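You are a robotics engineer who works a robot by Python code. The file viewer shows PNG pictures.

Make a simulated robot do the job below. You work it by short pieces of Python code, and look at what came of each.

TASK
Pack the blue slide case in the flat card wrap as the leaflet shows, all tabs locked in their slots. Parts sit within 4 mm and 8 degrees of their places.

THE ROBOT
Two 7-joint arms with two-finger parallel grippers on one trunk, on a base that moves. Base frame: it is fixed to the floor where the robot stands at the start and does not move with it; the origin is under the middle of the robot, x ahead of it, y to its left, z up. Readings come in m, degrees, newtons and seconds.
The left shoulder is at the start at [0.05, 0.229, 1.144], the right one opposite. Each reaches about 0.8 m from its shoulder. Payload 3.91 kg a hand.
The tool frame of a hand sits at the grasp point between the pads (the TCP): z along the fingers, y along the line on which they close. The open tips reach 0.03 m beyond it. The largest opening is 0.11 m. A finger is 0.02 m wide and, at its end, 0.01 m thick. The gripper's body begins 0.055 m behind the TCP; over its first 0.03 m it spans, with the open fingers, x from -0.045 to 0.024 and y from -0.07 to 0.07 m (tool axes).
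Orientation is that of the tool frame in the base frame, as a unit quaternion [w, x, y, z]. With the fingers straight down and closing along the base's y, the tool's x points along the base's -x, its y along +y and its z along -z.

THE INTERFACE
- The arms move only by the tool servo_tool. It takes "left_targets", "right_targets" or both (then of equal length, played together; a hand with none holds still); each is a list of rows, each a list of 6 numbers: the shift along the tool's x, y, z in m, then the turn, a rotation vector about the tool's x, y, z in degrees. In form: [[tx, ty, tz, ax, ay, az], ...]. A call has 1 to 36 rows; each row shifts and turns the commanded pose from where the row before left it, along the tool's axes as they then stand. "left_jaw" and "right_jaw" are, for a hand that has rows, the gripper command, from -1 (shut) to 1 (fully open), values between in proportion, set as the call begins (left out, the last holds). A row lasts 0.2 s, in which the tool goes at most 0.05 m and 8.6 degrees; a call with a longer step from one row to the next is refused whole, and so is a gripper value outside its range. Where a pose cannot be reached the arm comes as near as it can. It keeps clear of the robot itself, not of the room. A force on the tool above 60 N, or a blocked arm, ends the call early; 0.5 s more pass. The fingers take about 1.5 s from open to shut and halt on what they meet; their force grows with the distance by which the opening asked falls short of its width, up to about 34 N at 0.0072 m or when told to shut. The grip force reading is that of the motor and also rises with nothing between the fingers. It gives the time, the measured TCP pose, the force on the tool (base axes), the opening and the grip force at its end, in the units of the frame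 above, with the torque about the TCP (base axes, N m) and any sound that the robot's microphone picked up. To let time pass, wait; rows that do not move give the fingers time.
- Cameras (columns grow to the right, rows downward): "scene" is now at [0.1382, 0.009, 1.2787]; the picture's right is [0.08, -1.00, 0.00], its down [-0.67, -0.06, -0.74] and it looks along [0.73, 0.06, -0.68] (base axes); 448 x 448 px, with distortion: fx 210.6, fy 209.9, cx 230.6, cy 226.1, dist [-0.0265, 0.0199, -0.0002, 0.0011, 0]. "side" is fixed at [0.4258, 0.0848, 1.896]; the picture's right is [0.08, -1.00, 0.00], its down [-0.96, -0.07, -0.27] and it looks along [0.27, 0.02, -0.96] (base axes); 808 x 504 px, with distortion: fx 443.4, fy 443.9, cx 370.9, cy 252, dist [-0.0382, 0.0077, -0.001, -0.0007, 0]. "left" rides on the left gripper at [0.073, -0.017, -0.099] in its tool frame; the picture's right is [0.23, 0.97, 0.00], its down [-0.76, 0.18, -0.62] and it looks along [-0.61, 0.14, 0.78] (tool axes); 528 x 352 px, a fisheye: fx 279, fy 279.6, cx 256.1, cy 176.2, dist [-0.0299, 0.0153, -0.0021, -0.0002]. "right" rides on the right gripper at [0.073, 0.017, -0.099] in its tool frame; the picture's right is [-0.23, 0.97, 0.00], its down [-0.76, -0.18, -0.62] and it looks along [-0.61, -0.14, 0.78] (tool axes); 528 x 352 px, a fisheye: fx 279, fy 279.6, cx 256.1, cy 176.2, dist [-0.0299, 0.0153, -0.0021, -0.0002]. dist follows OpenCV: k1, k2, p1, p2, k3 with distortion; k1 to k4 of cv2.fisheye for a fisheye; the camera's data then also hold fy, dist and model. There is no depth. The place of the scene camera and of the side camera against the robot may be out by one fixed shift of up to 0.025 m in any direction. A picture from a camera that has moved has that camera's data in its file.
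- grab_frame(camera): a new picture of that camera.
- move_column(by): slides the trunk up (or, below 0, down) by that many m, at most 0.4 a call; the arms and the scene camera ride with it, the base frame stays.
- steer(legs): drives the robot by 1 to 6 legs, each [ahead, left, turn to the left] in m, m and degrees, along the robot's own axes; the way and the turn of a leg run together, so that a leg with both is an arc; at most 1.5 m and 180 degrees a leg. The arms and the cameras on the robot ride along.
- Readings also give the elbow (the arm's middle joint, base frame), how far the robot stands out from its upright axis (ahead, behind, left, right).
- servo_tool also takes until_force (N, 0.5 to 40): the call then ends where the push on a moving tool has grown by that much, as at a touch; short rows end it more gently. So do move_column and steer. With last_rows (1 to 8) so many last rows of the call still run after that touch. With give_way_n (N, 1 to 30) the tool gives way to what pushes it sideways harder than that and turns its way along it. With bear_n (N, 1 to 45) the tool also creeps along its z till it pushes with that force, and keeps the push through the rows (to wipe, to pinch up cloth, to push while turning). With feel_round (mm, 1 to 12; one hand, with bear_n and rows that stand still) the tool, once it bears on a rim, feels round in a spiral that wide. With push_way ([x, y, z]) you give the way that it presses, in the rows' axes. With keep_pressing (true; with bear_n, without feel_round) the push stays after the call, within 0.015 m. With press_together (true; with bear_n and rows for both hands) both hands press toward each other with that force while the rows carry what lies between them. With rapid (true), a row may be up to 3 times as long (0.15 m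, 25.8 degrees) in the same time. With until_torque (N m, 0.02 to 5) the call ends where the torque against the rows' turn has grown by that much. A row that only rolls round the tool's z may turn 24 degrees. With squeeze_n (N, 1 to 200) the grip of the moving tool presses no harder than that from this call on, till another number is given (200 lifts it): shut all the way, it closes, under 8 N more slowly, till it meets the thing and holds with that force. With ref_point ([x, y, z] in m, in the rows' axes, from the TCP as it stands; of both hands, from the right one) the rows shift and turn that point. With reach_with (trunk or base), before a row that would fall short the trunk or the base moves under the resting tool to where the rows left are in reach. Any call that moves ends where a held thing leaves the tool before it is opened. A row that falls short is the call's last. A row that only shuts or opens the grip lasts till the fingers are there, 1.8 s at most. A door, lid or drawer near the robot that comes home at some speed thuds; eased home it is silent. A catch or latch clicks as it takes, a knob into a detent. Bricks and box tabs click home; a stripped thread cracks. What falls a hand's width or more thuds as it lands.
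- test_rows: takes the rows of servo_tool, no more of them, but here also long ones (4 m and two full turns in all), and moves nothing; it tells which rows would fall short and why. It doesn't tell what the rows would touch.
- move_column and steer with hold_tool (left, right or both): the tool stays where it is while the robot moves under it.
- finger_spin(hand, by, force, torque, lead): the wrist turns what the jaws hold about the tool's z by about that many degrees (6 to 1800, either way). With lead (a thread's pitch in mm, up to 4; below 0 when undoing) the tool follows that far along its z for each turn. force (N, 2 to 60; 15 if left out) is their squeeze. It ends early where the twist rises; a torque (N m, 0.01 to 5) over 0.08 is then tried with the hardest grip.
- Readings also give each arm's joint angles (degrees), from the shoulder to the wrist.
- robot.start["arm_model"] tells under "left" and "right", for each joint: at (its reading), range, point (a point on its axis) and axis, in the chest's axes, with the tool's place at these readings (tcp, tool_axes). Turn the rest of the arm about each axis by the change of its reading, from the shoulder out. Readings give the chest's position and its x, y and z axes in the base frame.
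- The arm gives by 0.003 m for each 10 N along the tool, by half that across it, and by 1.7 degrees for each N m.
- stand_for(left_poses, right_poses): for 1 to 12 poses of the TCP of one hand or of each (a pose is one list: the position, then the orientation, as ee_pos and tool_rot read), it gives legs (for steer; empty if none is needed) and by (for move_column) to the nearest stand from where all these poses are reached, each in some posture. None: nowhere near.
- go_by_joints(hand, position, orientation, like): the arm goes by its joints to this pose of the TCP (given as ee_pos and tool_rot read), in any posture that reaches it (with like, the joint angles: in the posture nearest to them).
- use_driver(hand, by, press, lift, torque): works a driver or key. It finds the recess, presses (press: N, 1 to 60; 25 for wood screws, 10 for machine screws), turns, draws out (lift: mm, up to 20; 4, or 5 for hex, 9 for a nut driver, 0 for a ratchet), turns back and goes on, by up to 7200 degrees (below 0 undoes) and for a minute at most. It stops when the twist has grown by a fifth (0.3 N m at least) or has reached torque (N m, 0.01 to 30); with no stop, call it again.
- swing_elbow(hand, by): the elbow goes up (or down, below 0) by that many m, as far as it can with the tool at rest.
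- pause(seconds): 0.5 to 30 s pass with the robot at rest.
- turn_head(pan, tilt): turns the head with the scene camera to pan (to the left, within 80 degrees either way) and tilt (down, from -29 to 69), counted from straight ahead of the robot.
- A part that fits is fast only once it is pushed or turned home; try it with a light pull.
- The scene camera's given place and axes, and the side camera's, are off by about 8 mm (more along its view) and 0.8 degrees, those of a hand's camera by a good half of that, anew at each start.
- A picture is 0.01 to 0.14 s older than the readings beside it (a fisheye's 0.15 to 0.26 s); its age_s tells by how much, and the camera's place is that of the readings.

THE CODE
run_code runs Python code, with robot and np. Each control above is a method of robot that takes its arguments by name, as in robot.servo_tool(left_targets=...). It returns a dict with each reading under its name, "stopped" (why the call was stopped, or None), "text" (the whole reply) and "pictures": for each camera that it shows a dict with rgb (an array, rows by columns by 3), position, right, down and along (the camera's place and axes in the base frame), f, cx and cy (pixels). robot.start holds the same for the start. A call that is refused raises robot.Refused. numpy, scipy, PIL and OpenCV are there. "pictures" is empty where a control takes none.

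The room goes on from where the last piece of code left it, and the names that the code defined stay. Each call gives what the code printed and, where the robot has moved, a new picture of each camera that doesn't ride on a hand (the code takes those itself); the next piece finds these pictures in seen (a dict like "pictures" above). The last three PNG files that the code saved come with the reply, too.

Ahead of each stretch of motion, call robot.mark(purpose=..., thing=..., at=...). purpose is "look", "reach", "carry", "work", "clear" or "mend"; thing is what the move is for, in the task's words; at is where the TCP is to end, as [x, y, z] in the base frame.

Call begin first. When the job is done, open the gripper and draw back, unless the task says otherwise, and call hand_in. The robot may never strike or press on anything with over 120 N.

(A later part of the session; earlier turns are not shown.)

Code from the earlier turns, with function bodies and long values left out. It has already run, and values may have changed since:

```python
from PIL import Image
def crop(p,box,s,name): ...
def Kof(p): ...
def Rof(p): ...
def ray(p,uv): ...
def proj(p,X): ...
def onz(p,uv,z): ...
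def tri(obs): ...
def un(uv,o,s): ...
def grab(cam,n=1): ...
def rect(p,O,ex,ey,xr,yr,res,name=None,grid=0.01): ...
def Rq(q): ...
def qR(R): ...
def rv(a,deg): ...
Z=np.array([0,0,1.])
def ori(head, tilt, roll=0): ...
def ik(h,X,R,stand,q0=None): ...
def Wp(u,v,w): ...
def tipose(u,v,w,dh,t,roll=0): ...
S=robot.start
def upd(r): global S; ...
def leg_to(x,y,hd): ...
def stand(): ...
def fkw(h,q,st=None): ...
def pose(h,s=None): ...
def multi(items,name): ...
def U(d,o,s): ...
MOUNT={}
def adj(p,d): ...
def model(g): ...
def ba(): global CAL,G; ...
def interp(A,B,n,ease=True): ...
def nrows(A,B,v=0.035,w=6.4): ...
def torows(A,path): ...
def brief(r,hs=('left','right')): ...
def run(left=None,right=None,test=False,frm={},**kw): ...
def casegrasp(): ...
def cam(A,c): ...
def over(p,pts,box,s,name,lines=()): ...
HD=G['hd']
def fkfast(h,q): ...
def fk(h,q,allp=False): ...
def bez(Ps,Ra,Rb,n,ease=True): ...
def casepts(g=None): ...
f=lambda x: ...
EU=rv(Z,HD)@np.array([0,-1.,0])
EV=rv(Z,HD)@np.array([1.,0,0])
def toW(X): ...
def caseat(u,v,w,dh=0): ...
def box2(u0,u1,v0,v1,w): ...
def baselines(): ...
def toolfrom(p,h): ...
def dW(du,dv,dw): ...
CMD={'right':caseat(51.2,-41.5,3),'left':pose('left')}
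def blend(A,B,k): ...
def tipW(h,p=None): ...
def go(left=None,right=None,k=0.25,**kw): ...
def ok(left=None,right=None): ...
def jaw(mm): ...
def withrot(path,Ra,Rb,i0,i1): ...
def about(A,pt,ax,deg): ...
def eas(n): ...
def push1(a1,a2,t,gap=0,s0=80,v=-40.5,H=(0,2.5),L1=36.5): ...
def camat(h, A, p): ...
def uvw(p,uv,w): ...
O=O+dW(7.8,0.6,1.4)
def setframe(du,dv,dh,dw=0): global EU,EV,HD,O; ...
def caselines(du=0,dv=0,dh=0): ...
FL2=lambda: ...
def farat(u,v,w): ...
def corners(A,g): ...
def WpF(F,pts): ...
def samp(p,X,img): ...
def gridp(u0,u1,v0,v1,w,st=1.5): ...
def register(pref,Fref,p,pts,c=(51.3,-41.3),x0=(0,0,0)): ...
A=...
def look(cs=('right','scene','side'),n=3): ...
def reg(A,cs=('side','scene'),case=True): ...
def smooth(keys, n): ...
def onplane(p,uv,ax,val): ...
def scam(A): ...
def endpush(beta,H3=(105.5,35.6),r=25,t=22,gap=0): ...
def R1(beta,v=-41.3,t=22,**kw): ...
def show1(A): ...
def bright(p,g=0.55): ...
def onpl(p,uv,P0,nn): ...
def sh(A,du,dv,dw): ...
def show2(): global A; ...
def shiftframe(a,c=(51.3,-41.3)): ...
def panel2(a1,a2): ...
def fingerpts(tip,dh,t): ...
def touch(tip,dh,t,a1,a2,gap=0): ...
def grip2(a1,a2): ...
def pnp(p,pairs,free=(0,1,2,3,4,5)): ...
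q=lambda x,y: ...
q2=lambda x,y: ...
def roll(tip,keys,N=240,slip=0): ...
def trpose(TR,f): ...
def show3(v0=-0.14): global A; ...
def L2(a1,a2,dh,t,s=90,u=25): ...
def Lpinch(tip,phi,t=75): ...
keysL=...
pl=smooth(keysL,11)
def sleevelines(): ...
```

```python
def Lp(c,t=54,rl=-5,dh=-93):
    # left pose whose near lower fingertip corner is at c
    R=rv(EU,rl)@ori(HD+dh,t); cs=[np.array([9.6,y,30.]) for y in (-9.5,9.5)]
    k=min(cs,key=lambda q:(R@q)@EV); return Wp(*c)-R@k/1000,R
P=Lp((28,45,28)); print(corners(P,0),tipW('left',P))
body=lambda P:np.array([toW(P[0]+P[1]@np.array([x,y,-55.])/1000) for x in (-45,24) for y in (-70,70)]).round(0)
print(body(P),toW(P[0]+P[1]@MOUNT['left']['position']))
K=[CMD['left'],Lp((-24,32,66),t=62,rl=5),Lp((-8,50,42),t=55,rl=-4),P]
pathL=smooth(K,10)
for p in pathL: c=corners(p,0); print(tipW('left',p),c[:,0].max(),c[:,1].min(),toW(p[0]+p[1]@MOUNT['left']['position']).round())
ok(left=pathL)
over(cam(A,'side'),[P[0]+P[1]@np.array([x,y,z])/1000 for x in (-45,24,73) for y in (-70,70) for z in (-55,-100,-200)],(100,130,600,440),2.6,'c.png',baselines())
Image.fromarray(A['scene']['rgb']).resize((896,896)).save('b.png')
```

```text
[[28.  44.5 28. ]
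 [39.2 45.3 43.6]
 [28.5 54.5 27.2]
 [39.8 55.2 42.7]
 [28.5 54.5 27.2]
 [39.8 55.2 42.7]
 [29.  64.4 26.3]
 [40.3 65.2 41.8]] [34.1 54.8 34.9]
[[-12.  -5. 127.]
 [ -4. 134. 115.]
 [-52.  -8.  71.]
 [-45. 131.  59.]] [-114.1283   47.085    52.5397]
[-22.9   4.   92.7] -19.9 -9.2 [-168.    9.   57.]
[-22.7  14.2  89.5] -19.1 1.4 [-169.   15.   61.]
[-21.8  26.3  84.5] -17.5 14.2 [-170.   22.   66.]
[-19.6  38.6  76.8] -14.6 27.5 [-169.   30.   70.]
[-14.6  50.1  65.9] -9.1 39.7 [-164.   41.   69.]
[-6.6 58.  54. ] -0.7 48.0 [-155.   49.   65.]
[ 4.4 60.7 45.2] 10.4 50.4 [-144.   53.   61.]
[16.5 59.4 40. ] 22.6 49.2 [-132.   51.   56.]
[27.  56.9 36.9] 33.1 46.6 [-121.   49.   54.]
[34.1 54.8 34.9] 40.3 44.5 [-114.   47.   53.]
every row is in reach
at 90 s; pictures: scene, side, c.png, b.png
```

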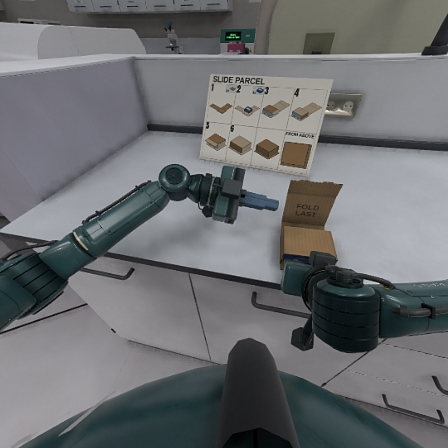

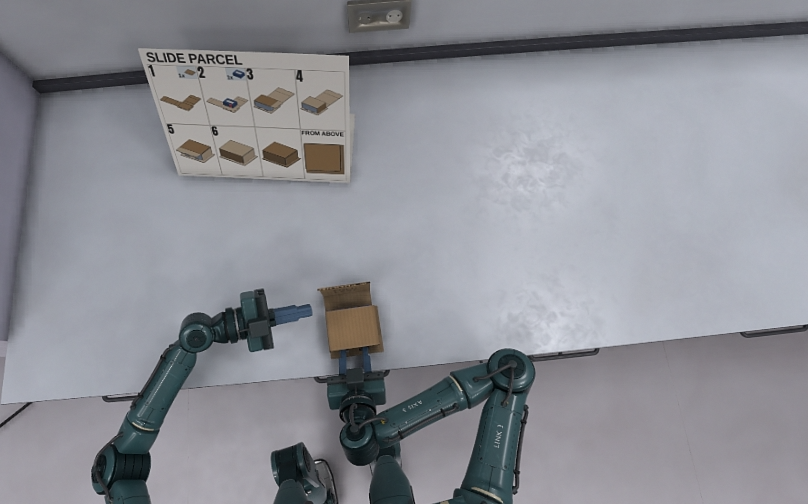

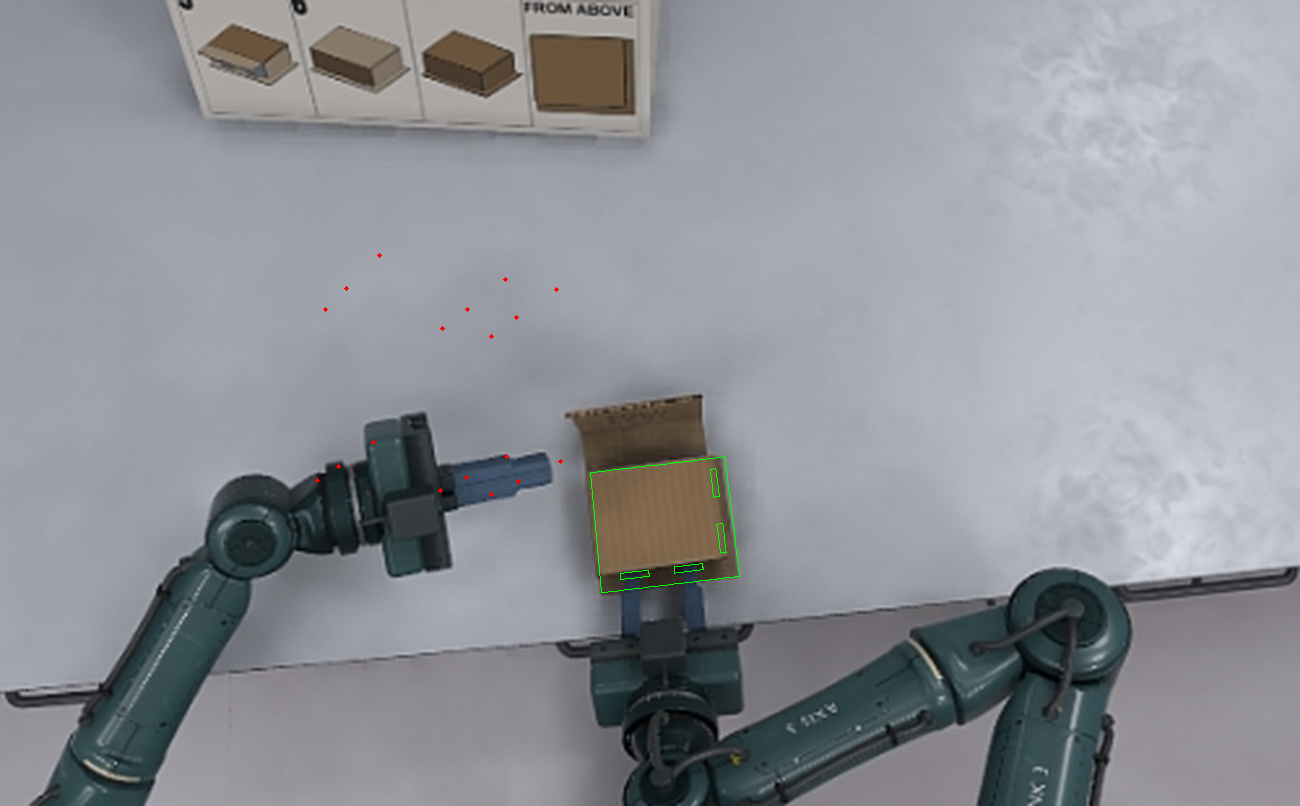

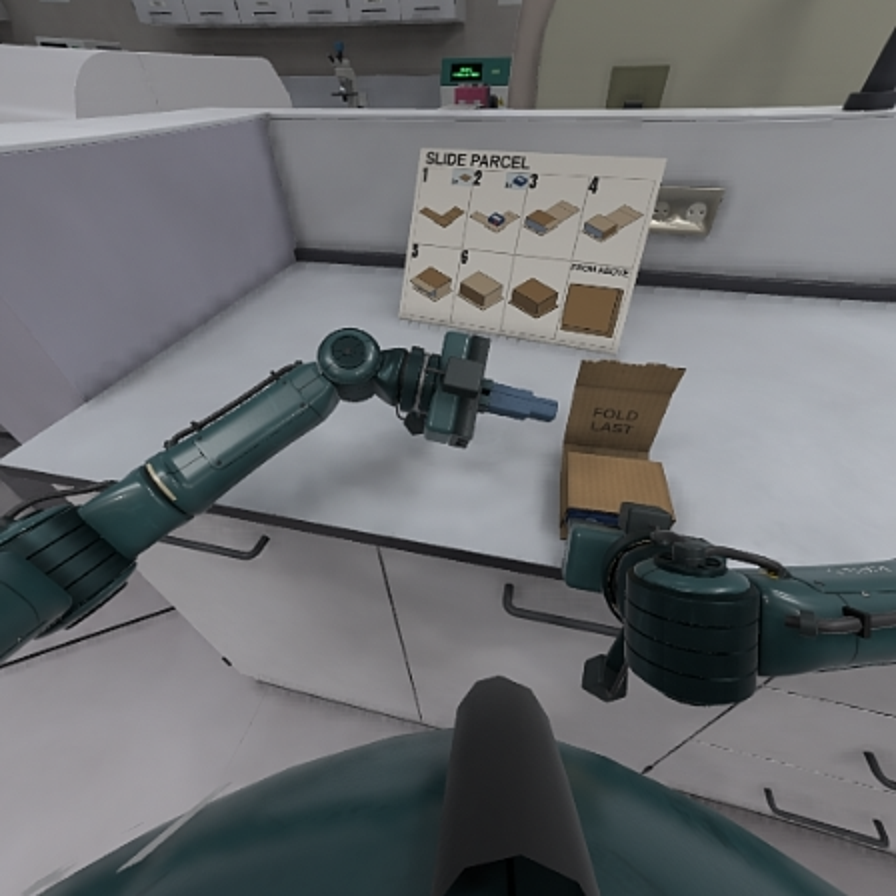

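```python
P=Lp((28,43,28)); K=[CMD['left'],Lp((-24,33,66),t=62,rl=5),Lp((-8,50,42),t=55,rl=-4),P]
pathL=smooth(K,10); pathR=interp(CMD['right'],sh(CMD['right'],0,0,-3.5),10)
robot.mark(purpose='reach',thing='second flap of the card wrap',at=P[0].tolist())
Rc=pathR[-1]
r=go(left=pathL,right=pathR,k=0.0)
show3(-0.12)
```

```text
Traceback (most recent call last):
  File "code69", line 5, in <module>
    r=go(left=pathL,right=pathR,k=0.0)
  File "code23", line 6, in go
    r=run(left=left,right=right,frm=dict(CMD),**kw)
  File "code14", line 22, in run
    r=upd(robot.servo_tool(**a,**kw)); brief(r,[k[:-8] for k in a])
          ~~~~~~~~~~~~~~~~^^^^^^^^^^
Refused: row 4 steps farther than a row can; nothing moved
at 90 s; pictures: scene, side
```

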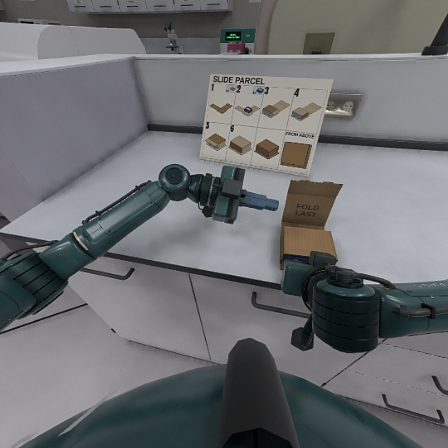

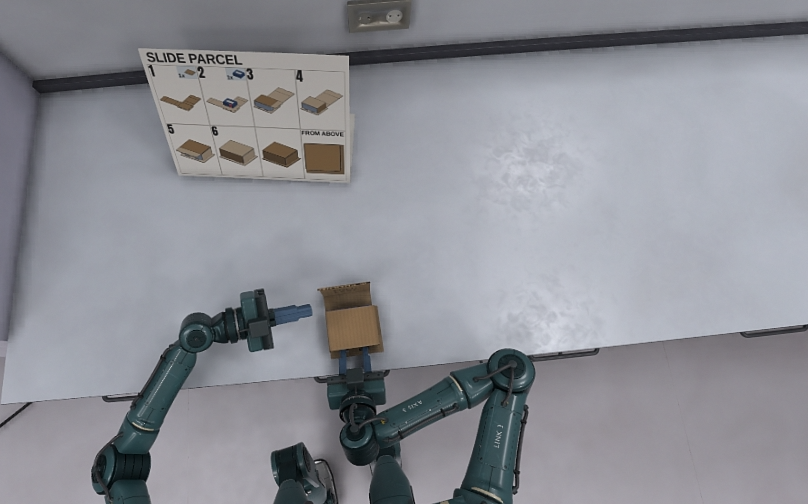

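```python
pathL=withrot(smooth(K,11),CMD['left'][1],P[1],0,8); pathR=interp(CMD['right'],sh(CMD['right'],0,0,-3.5),11)
rows=np.array(torows(CMD['left'],pathL)); print(np.linalg.norm(rows[:,3:],axis=1).round(1))
good=True
for p in pathL:
    c=corners(p,0); print(tipW('left',p),c[:,0].max(),c[:,1].min(),toW(p[0]+p[1]@MOUNT['left']['position']).round())
    good&=(c[:,0].max()<-5 or c[:,1].min()>42) and toW(p[0]+p[1]@MOUNT['left']['position'])[2]>45
if good:
    robot.mark(purpose='reach',thing='second flap of the card wrap',at=P[0].tolist())
    r=go(left=pathL,right=pathR,k=0.0)
    show3(-0.12)
```

```text
[3.9 5.1 5.8 6.2 6.2 5.8 5.1 3.9 0.  0.  0. ]
[-23.    3.3  92.9] -20.0 -9.9 [-168.    9.   57.]
[-22.9  12.4  90.3] -19.3 -0.5 [-169.   15.   61.]
[-22.3  23.4  86.4] -18.2 10.9 [-170.   22.   65.]
[-20.7  35.1  80.7] -16.0 23.1 [-170.   31.   68.]
[-17.2  46.3  71.9] -12.0 34.9 [-167.   40.   68.]
[-11.2  55.2  60.8] -5.6 44.5 [-160.   48.   65.]
[-2.8 60.  50.3] 3.2 49.9 [-152.   52.   62.]
[ 7.6 59.9 43.1] 13.7 49.6 [-141.   52.   61.]
[18.5 57.8 39.1] 24.7 47.5 [-130.   50.   57.]
[27.8 55.  36.5] 33.9 44.7 [-120.   47.   54.]
[34.1 52.8 34.9] 40.3 42.5 [-114.   45.   53.]
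t 93.2 stopped: None ["left joints allow a turn about the tool's z of: [110.0, -250.0]", "right joints allow a turn about the tool's z of: [140.0, -330.0]"]
  left [0.6113, 0.1909, 0.9522] F [0.2, -0.7, -0.7] T [-0.03, 0.01, -0.03] gap 0.0002 24.3 q [71.6, 2.8, -66.5, 47.6, 111.7, -70.5, -64.4]
  right [0.4563, 0.119, 0.9298] F [-1.8, 0.3, 11.2] T [0.04, -0.16, 0.07] gap 0.0361 0.1 q [62.8, 37.7, -89.6, 140.8, 13.4, -108.7, 97.7]
  err left [ 1.4 -0.2  0.5] [ 0.16  0.07 -0.19]
  err right [0.5 0.5 5.5] [-0.08 -0.51 -0.03]
  tip left [34.5 54.1 35.4]
  tip right [ 50.5 -86.1  11.4]
at 93 s; pictures: scene, side, a.png, b.png, c.png
```

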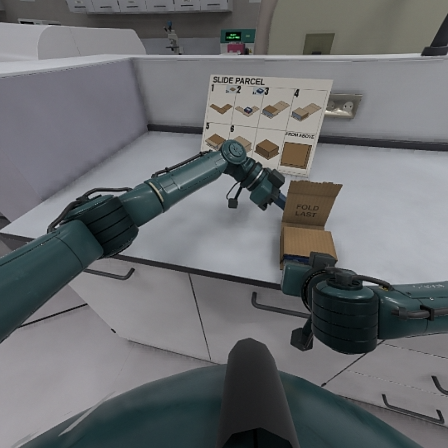

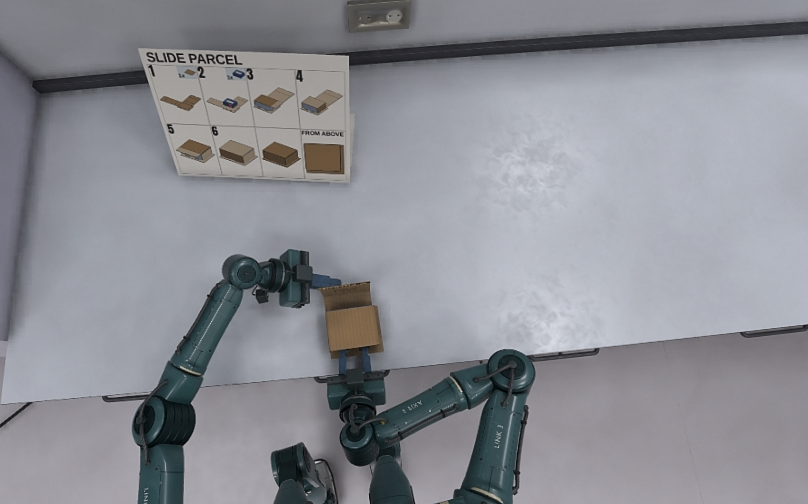

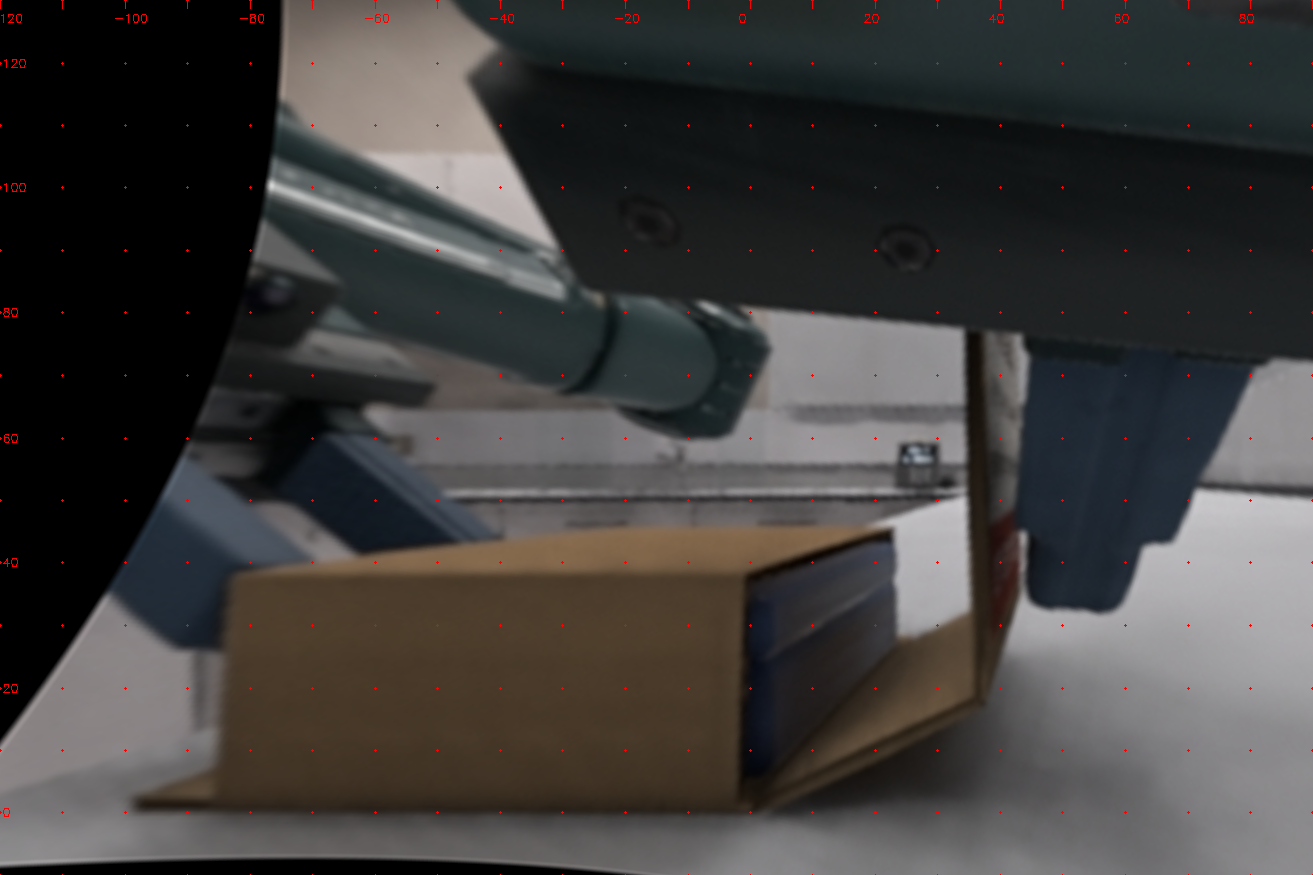

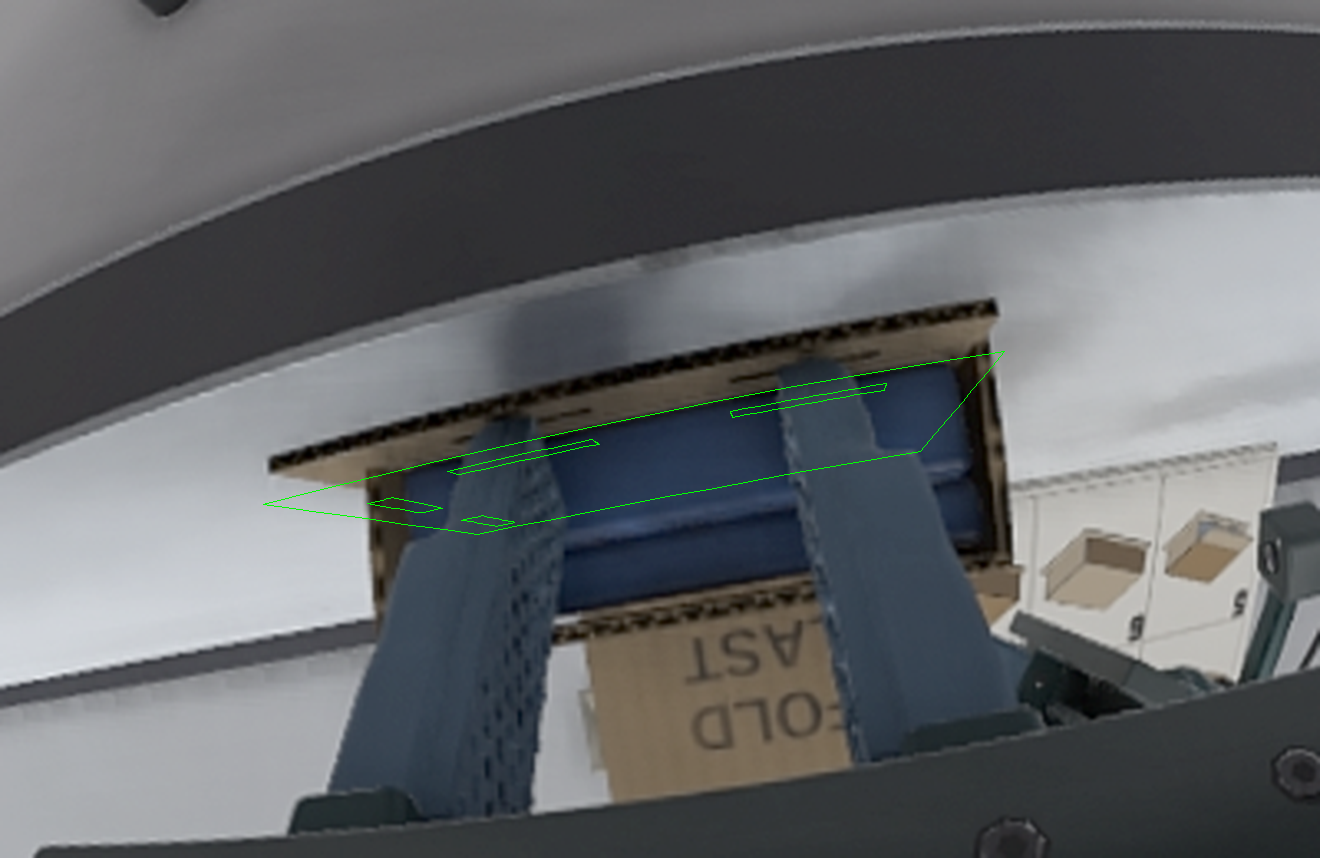

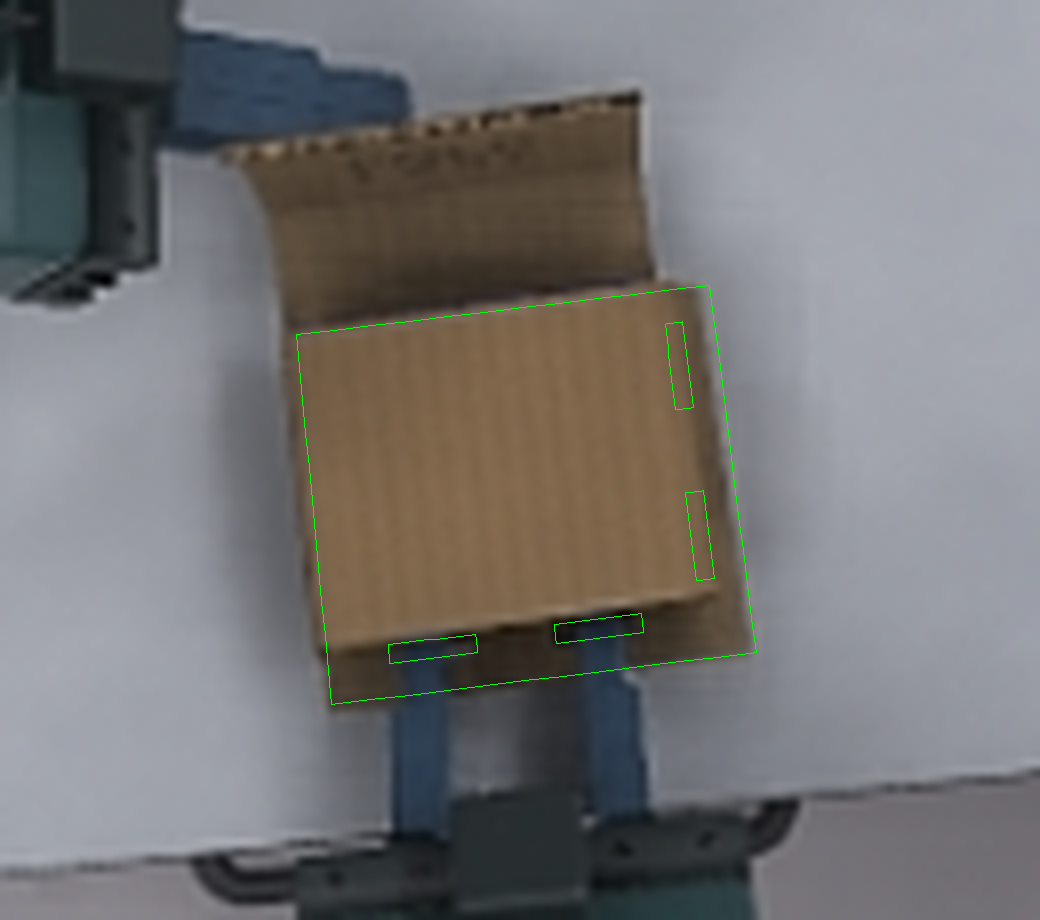

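```python
pl=camat('left',CMD['left'],grab('left',10))
rect(bright(pl,0.55),Wp(0,0,0),EV,Z,(-0.015,0.06),(-0.008,0.052),0.00006,'a.png')
print(toW(pl['position']))
```

```text
[-114.7347   47.6753   52.9553]
at 93 s; pictures: a.png
```

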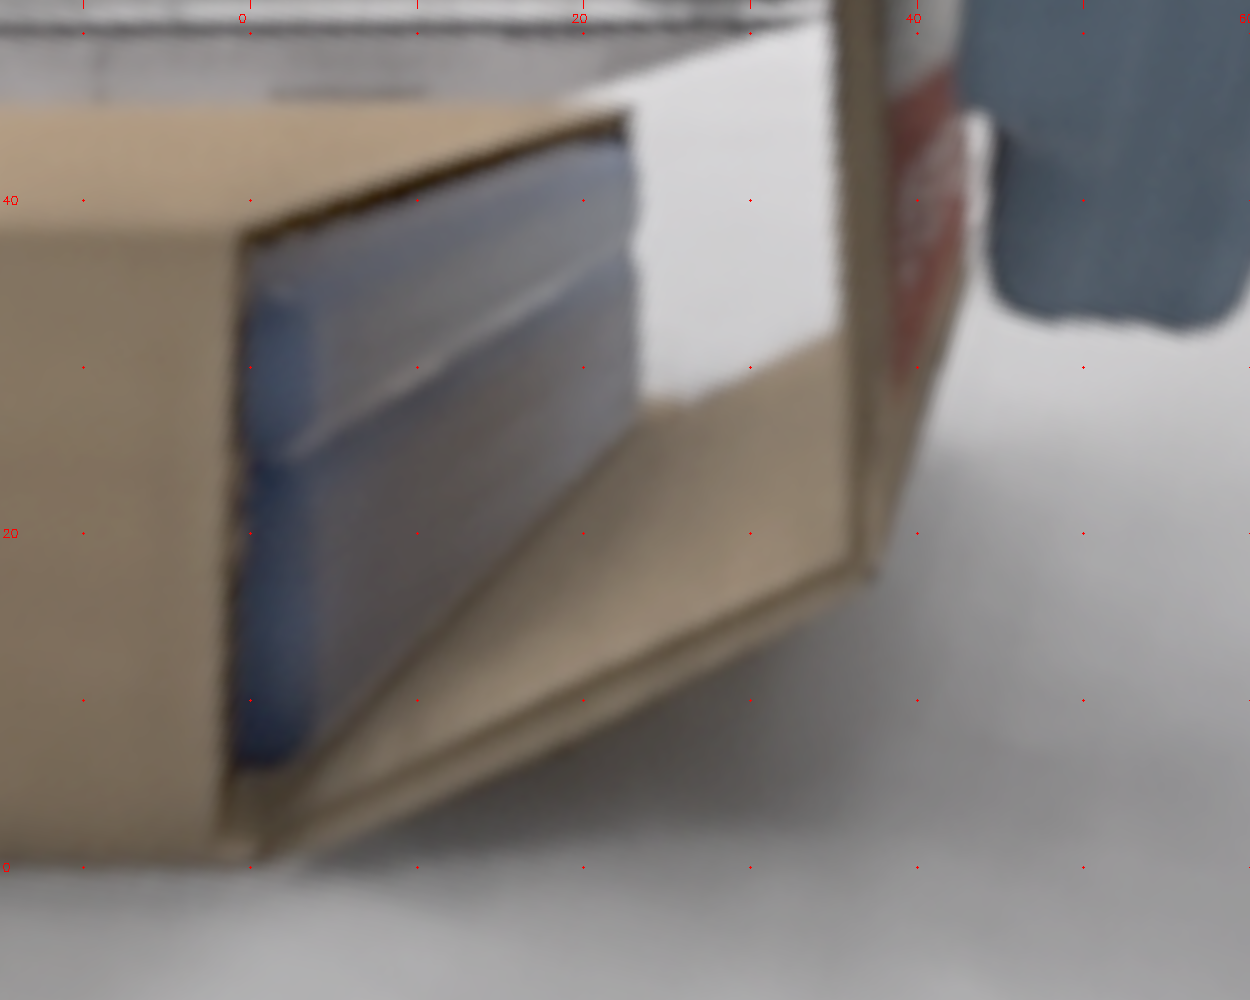

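```python
H1v=np.array([0.6,1.8]); LW=39.9
e2=lambda a:np.array([np.cos(np.radians(a)),np.sin(np.radians(a))])
def Lc(a1,a2,s,d):
    p=H1v+LW*e2(a1)+s*e2(a1+a2)+(1-d)*e2(a1+a2-90); return np.r_[28,p]
print(Lc(24,66.5,10,0))
Rn=CMD['right']; piv=Rn[0]+Rn[1]@np.array([0.0076,0,0.028])
for dg in (4,6,8):
    Q=about(Rn,piv,EU,dg); print(dg,corners(Q,36)[:2],np.degrees(np.arccos(-Q[1][2,2])),toW(Q[0]+Q[1]@MOUNT['right']['position']).round()); ok(right=interp(Rn,Q,4))
print(robot.start['arm_model']['right'])
```

```text
[28.     37.9632 28.0371]
4 [[ 78.7 -93.6  -1.7]
 [ 79.  -82.3  13.9]] 53.99887029308683 [  30. -234.   23.]
every row is in reach
6 [[ 78.7 -93.5  -1.7]
 [ 79.  -82.7  14.2]] 55.998348036767986 [  30. -235.   18.]
every row is in reach
8 [[ 78.7 -93.4  -1.7]
 [ 79.  -83.2  14.6]] 57.99784981556122 [  30. -236.   13.]
every row is in reach
{'at': [123.13, 29.46, -85.22, 91.44, -59.22, 108.97, -111.43], 'range': [[-66.0, 170.0], [-23.0, 147.0], [-147.0, 147.0], [2.0, 144.0], [-164.0, 164.0], [-115.0, 115.0], [-172.0, 172.0]], 'point': [[0.05, -0.1646, 0.0], [0.05, -0.229, 0.0], [0.1178, -0.2747, 0.0443], [0.2833, -0.3641, 0.1543], [0.3314, -0.2891, 0.1952], [0.4021, -0.1096, 0.2616], [0.4021, -0.1096, 0.2066]], 'axis': [[0.0, -1.0, 0.0], [0.5466, 0.0, -0.8374], [0.7291, -0.4919, 0.4759], [-0.579, -0.0725, 0.8121], [0.3466, 0.8797, 0.3256], [-0.9304, 0.3666, -0.0003], [0.0005, 0.0004, -1.0]], 'slides': [False, False, False, False, False, False, False], 'tcp': [0.4021, -0.1095, 0.0716], 'tool_axes': [[-1.0, 0.0014, -0.0005], [0.0014, 1.0, 0.0004], [0.0005, 0.0004, -1.0]]}
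at 93 s; pictures: scene, side
```

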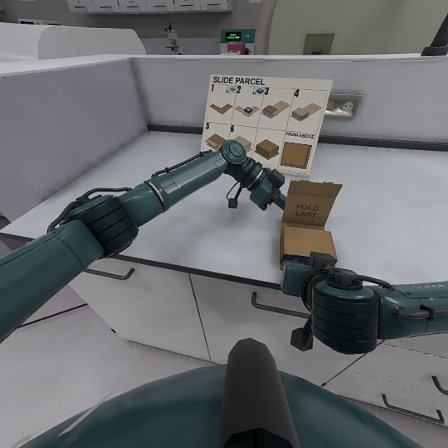

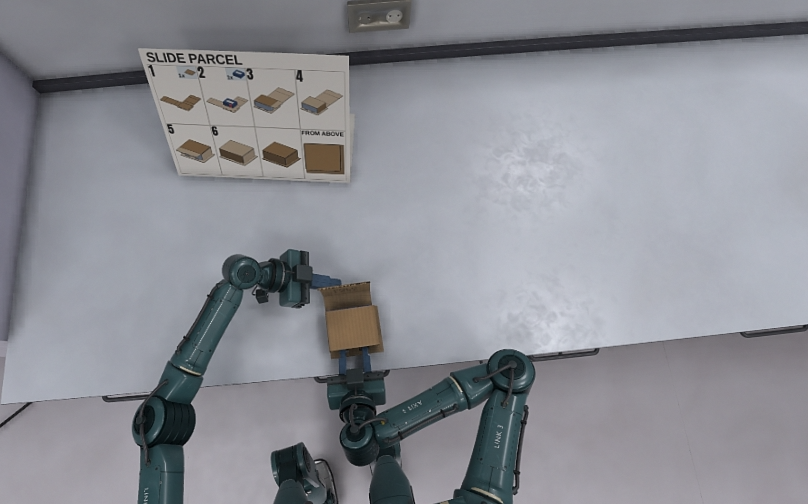

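```python
pathL=[Lp((28,39.5,28))]
for a1 in (26,30,35,40,45,50,54,57):
    pathL.append(Lp(Lc(a1,np.interp(a1,[24,57],[66.5,73]),10,np.interp(a1,[24,57],[0.5,2.6]))))
Q=sh(about(Rn,piv,EU,7),0,-0.3,0)
pathR=interp(Rn,Q,6)+[Q]*3
if ok(pathL,pathR):
    robot.mark(purpose='work',thing='second flap of the card wrap',at=pathL[-1][0].tolist())
    r=go(left=pathL,right=pathR,k=0.0,until_force=10)
    show3(-0.12)
```

```text
every row is in reach
t 95.4 stopped: None ["left joints allow a turn about the tool's z of: [110.0, -250.0]", "right joints allow a turn about the tool's z of: [130.0, -330.0]"]
  left [0.5838, 0.1862, 0.966] F [2.1, 0.8, 0.6] T [0.0, -0.06, 0.05] gap 0.0002 24.3 q [71.2, 9.2, -68.7, 62.1, 111.5, -66.6, -56.3]
  right [0.4522, 0.1185, 0.9271] F [-1.1, 0.2, 10.9] T [-0.02, -0.21, 0.03] gap 0.0361 0.0 q [62.7, 36.6, -96.0, 141.2, 2.3, -110.6, 99.8]
  err left [1.6 0.8 0.4] [-0.12  0.04 -0.04]
  err right [-0.5  0.6  5. ] [-0.21 -0.78 -0.11]
  tip left [33.7 26.3 49.2]
  tip right [ 50.1 -88.   11.8]
at 95 s; pictures: scene, side, a.png, b.png, c.png
```

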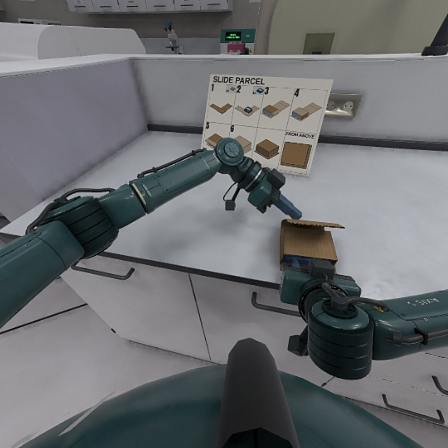

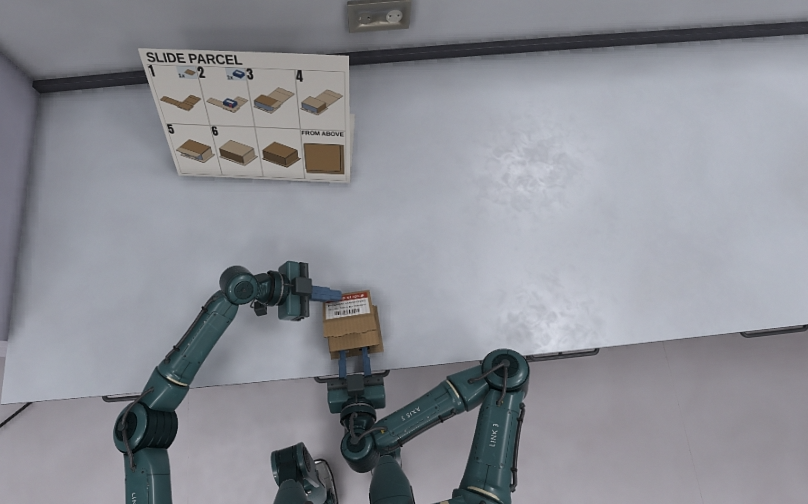

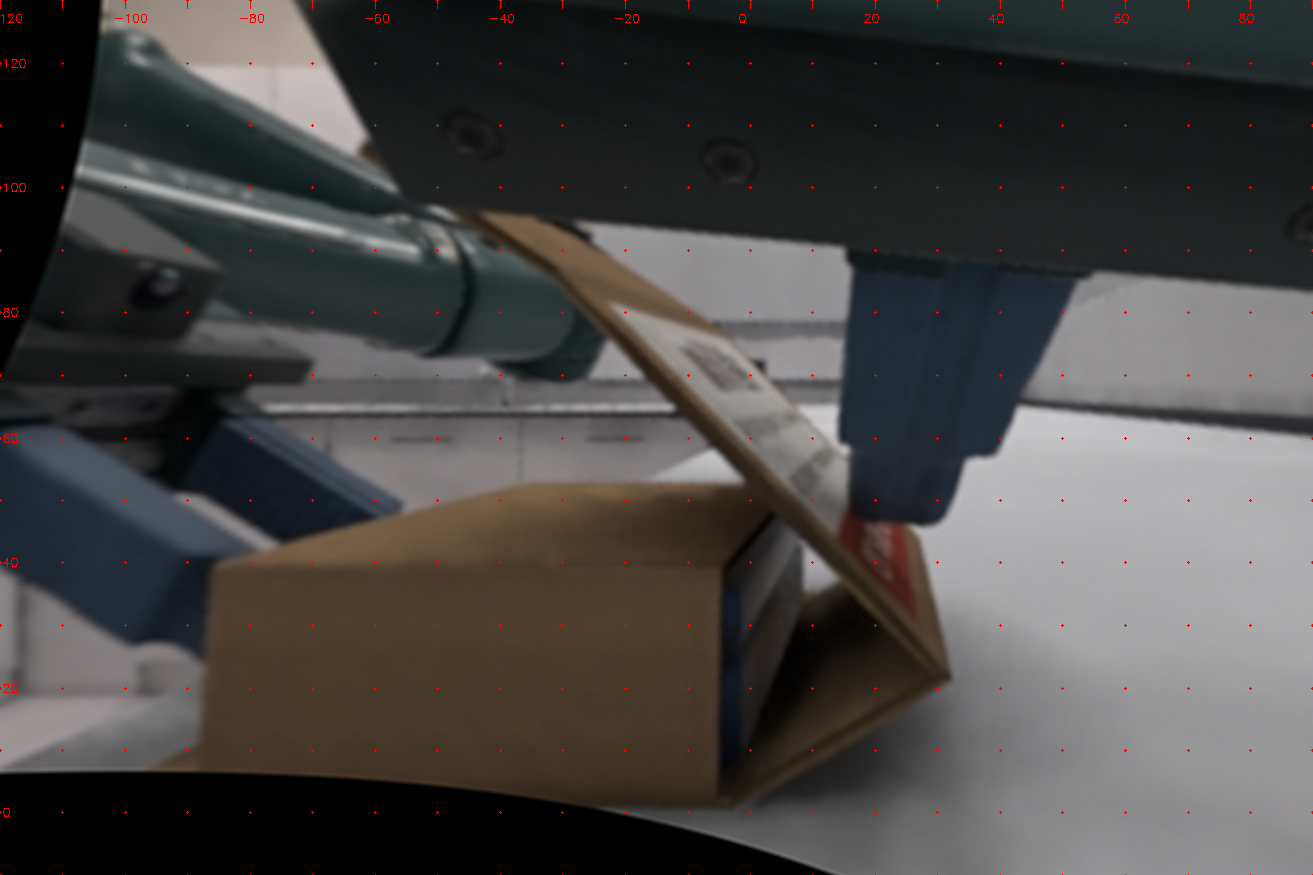

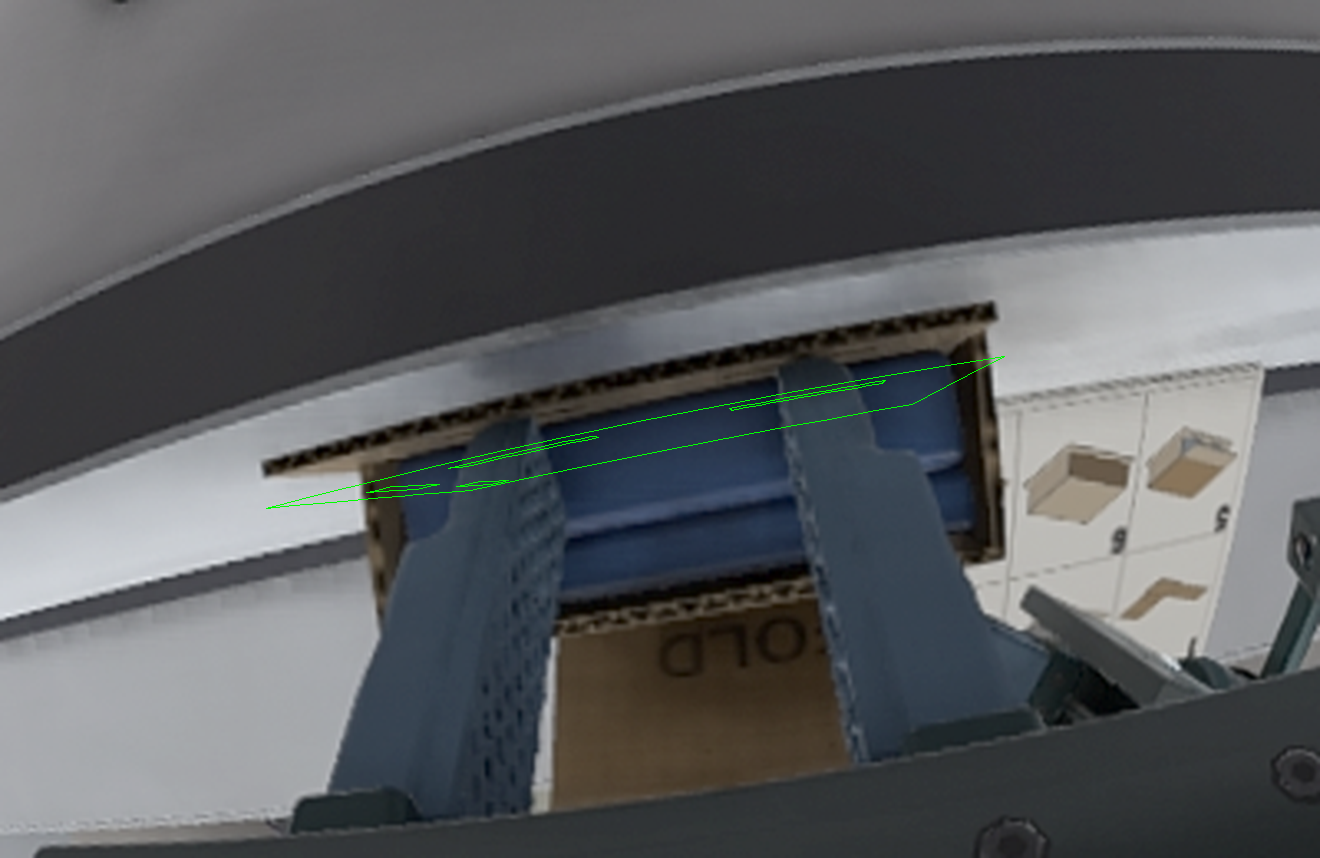

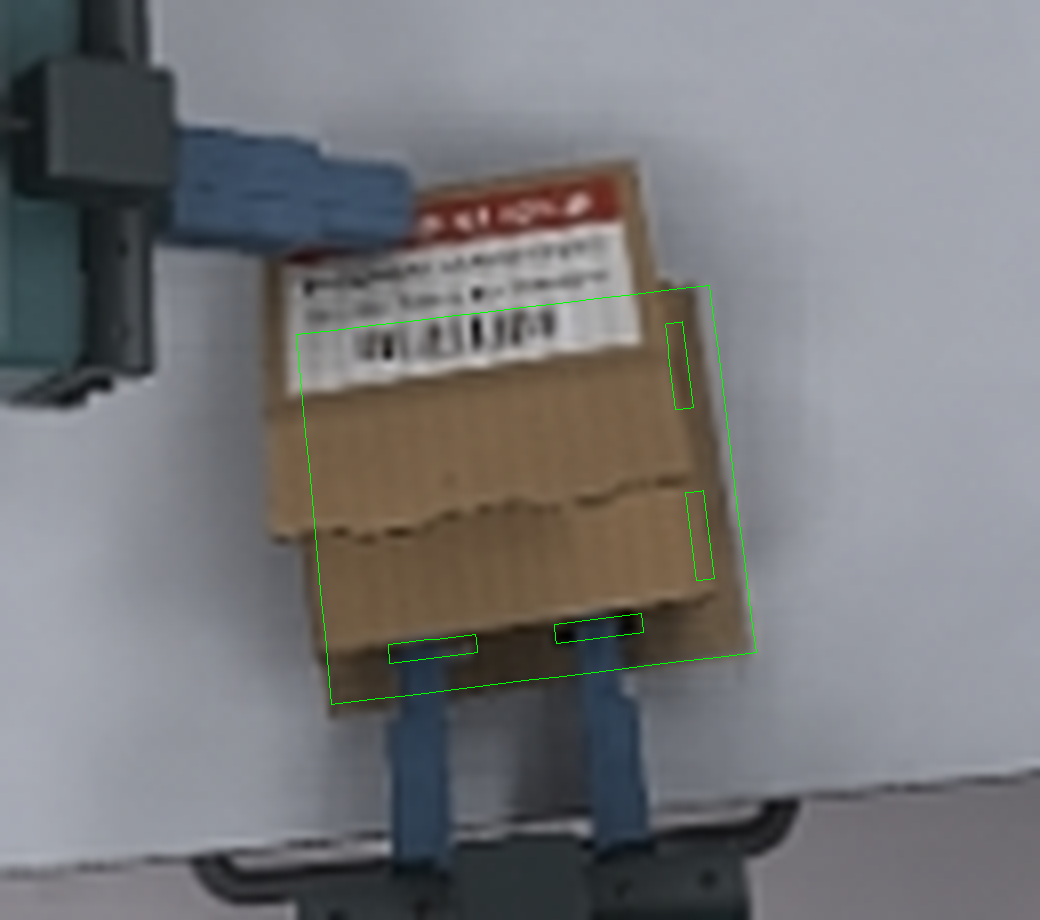

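```python
P=Lp((28,39.5,8),t=46,rl=-6)
K=[CMD['left'],Lp((28,31,36),t=51),Lp((28,40,22),t=48),P]
pathL=smooth(K,7); pathR=interp(CMD['right'],sh(CMD['right'],0,0.5,-3.5),7)
print(corners(P,0)[:,2].min(),body(P),[toW(p[0]+p[1]@MOUNT['left']['position'])[2].round() for p in pathL])
if ok(pathL,pathR):
    robot.mark(purpose='mend',thing='second flap of the card wrap',at=P[0].tolist())
    r=go(left=pathL,right=pathR,k=0.0)
    show3(-0.12)
```

```text
6.0 [[  2.  -9. 112.]
 [  9. 130.  97.]
 [-46. -12.  62.]
 [-39. 127.  48.]] [np.float64(67.0), np.float64(68.0), np.float64(68.0), np.float64(64.0), np.float64(59.0), np.float64(55.0), np.float64(52.0)]
every row is in reach
t 97.2 stopped: None ["left joints allow a turn about the tool's z of: [110.0, -240.0]", "right joints allow a turn about the tool's z of: [130.0, -330.0]"]
  left [0.607, 0.1875, 0.9346] F [0.4, 1.2, 0.5] T [0.0, 0.01, 0.0] gap 0.0002 23.0 q [74.0, 0.5, -71.1, 45.4, 108.8, -72.5, -61.6]
  right [0.4521, 0.1188, 0.9268] F [-0.7, 0.6, 18.7] T [-0.04, -0.38, 0.03] gap 0.0357 0.1 q [62.5, 36.4, -96.4, 141.0, 1.4, -110.7, 99.8]
  err left [-0.7  0.7  0.8] [0.5  0.12 0.12]
  err right [-1.1  0.8  8.2] [-0.08 -1.3   0.06]
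  tip left [34.3 48.5 14.7]
  tip right [ 49.8 -87.9  11.7]
at 97 s; pictures: scene, side, a.png, b.png, c.png
```

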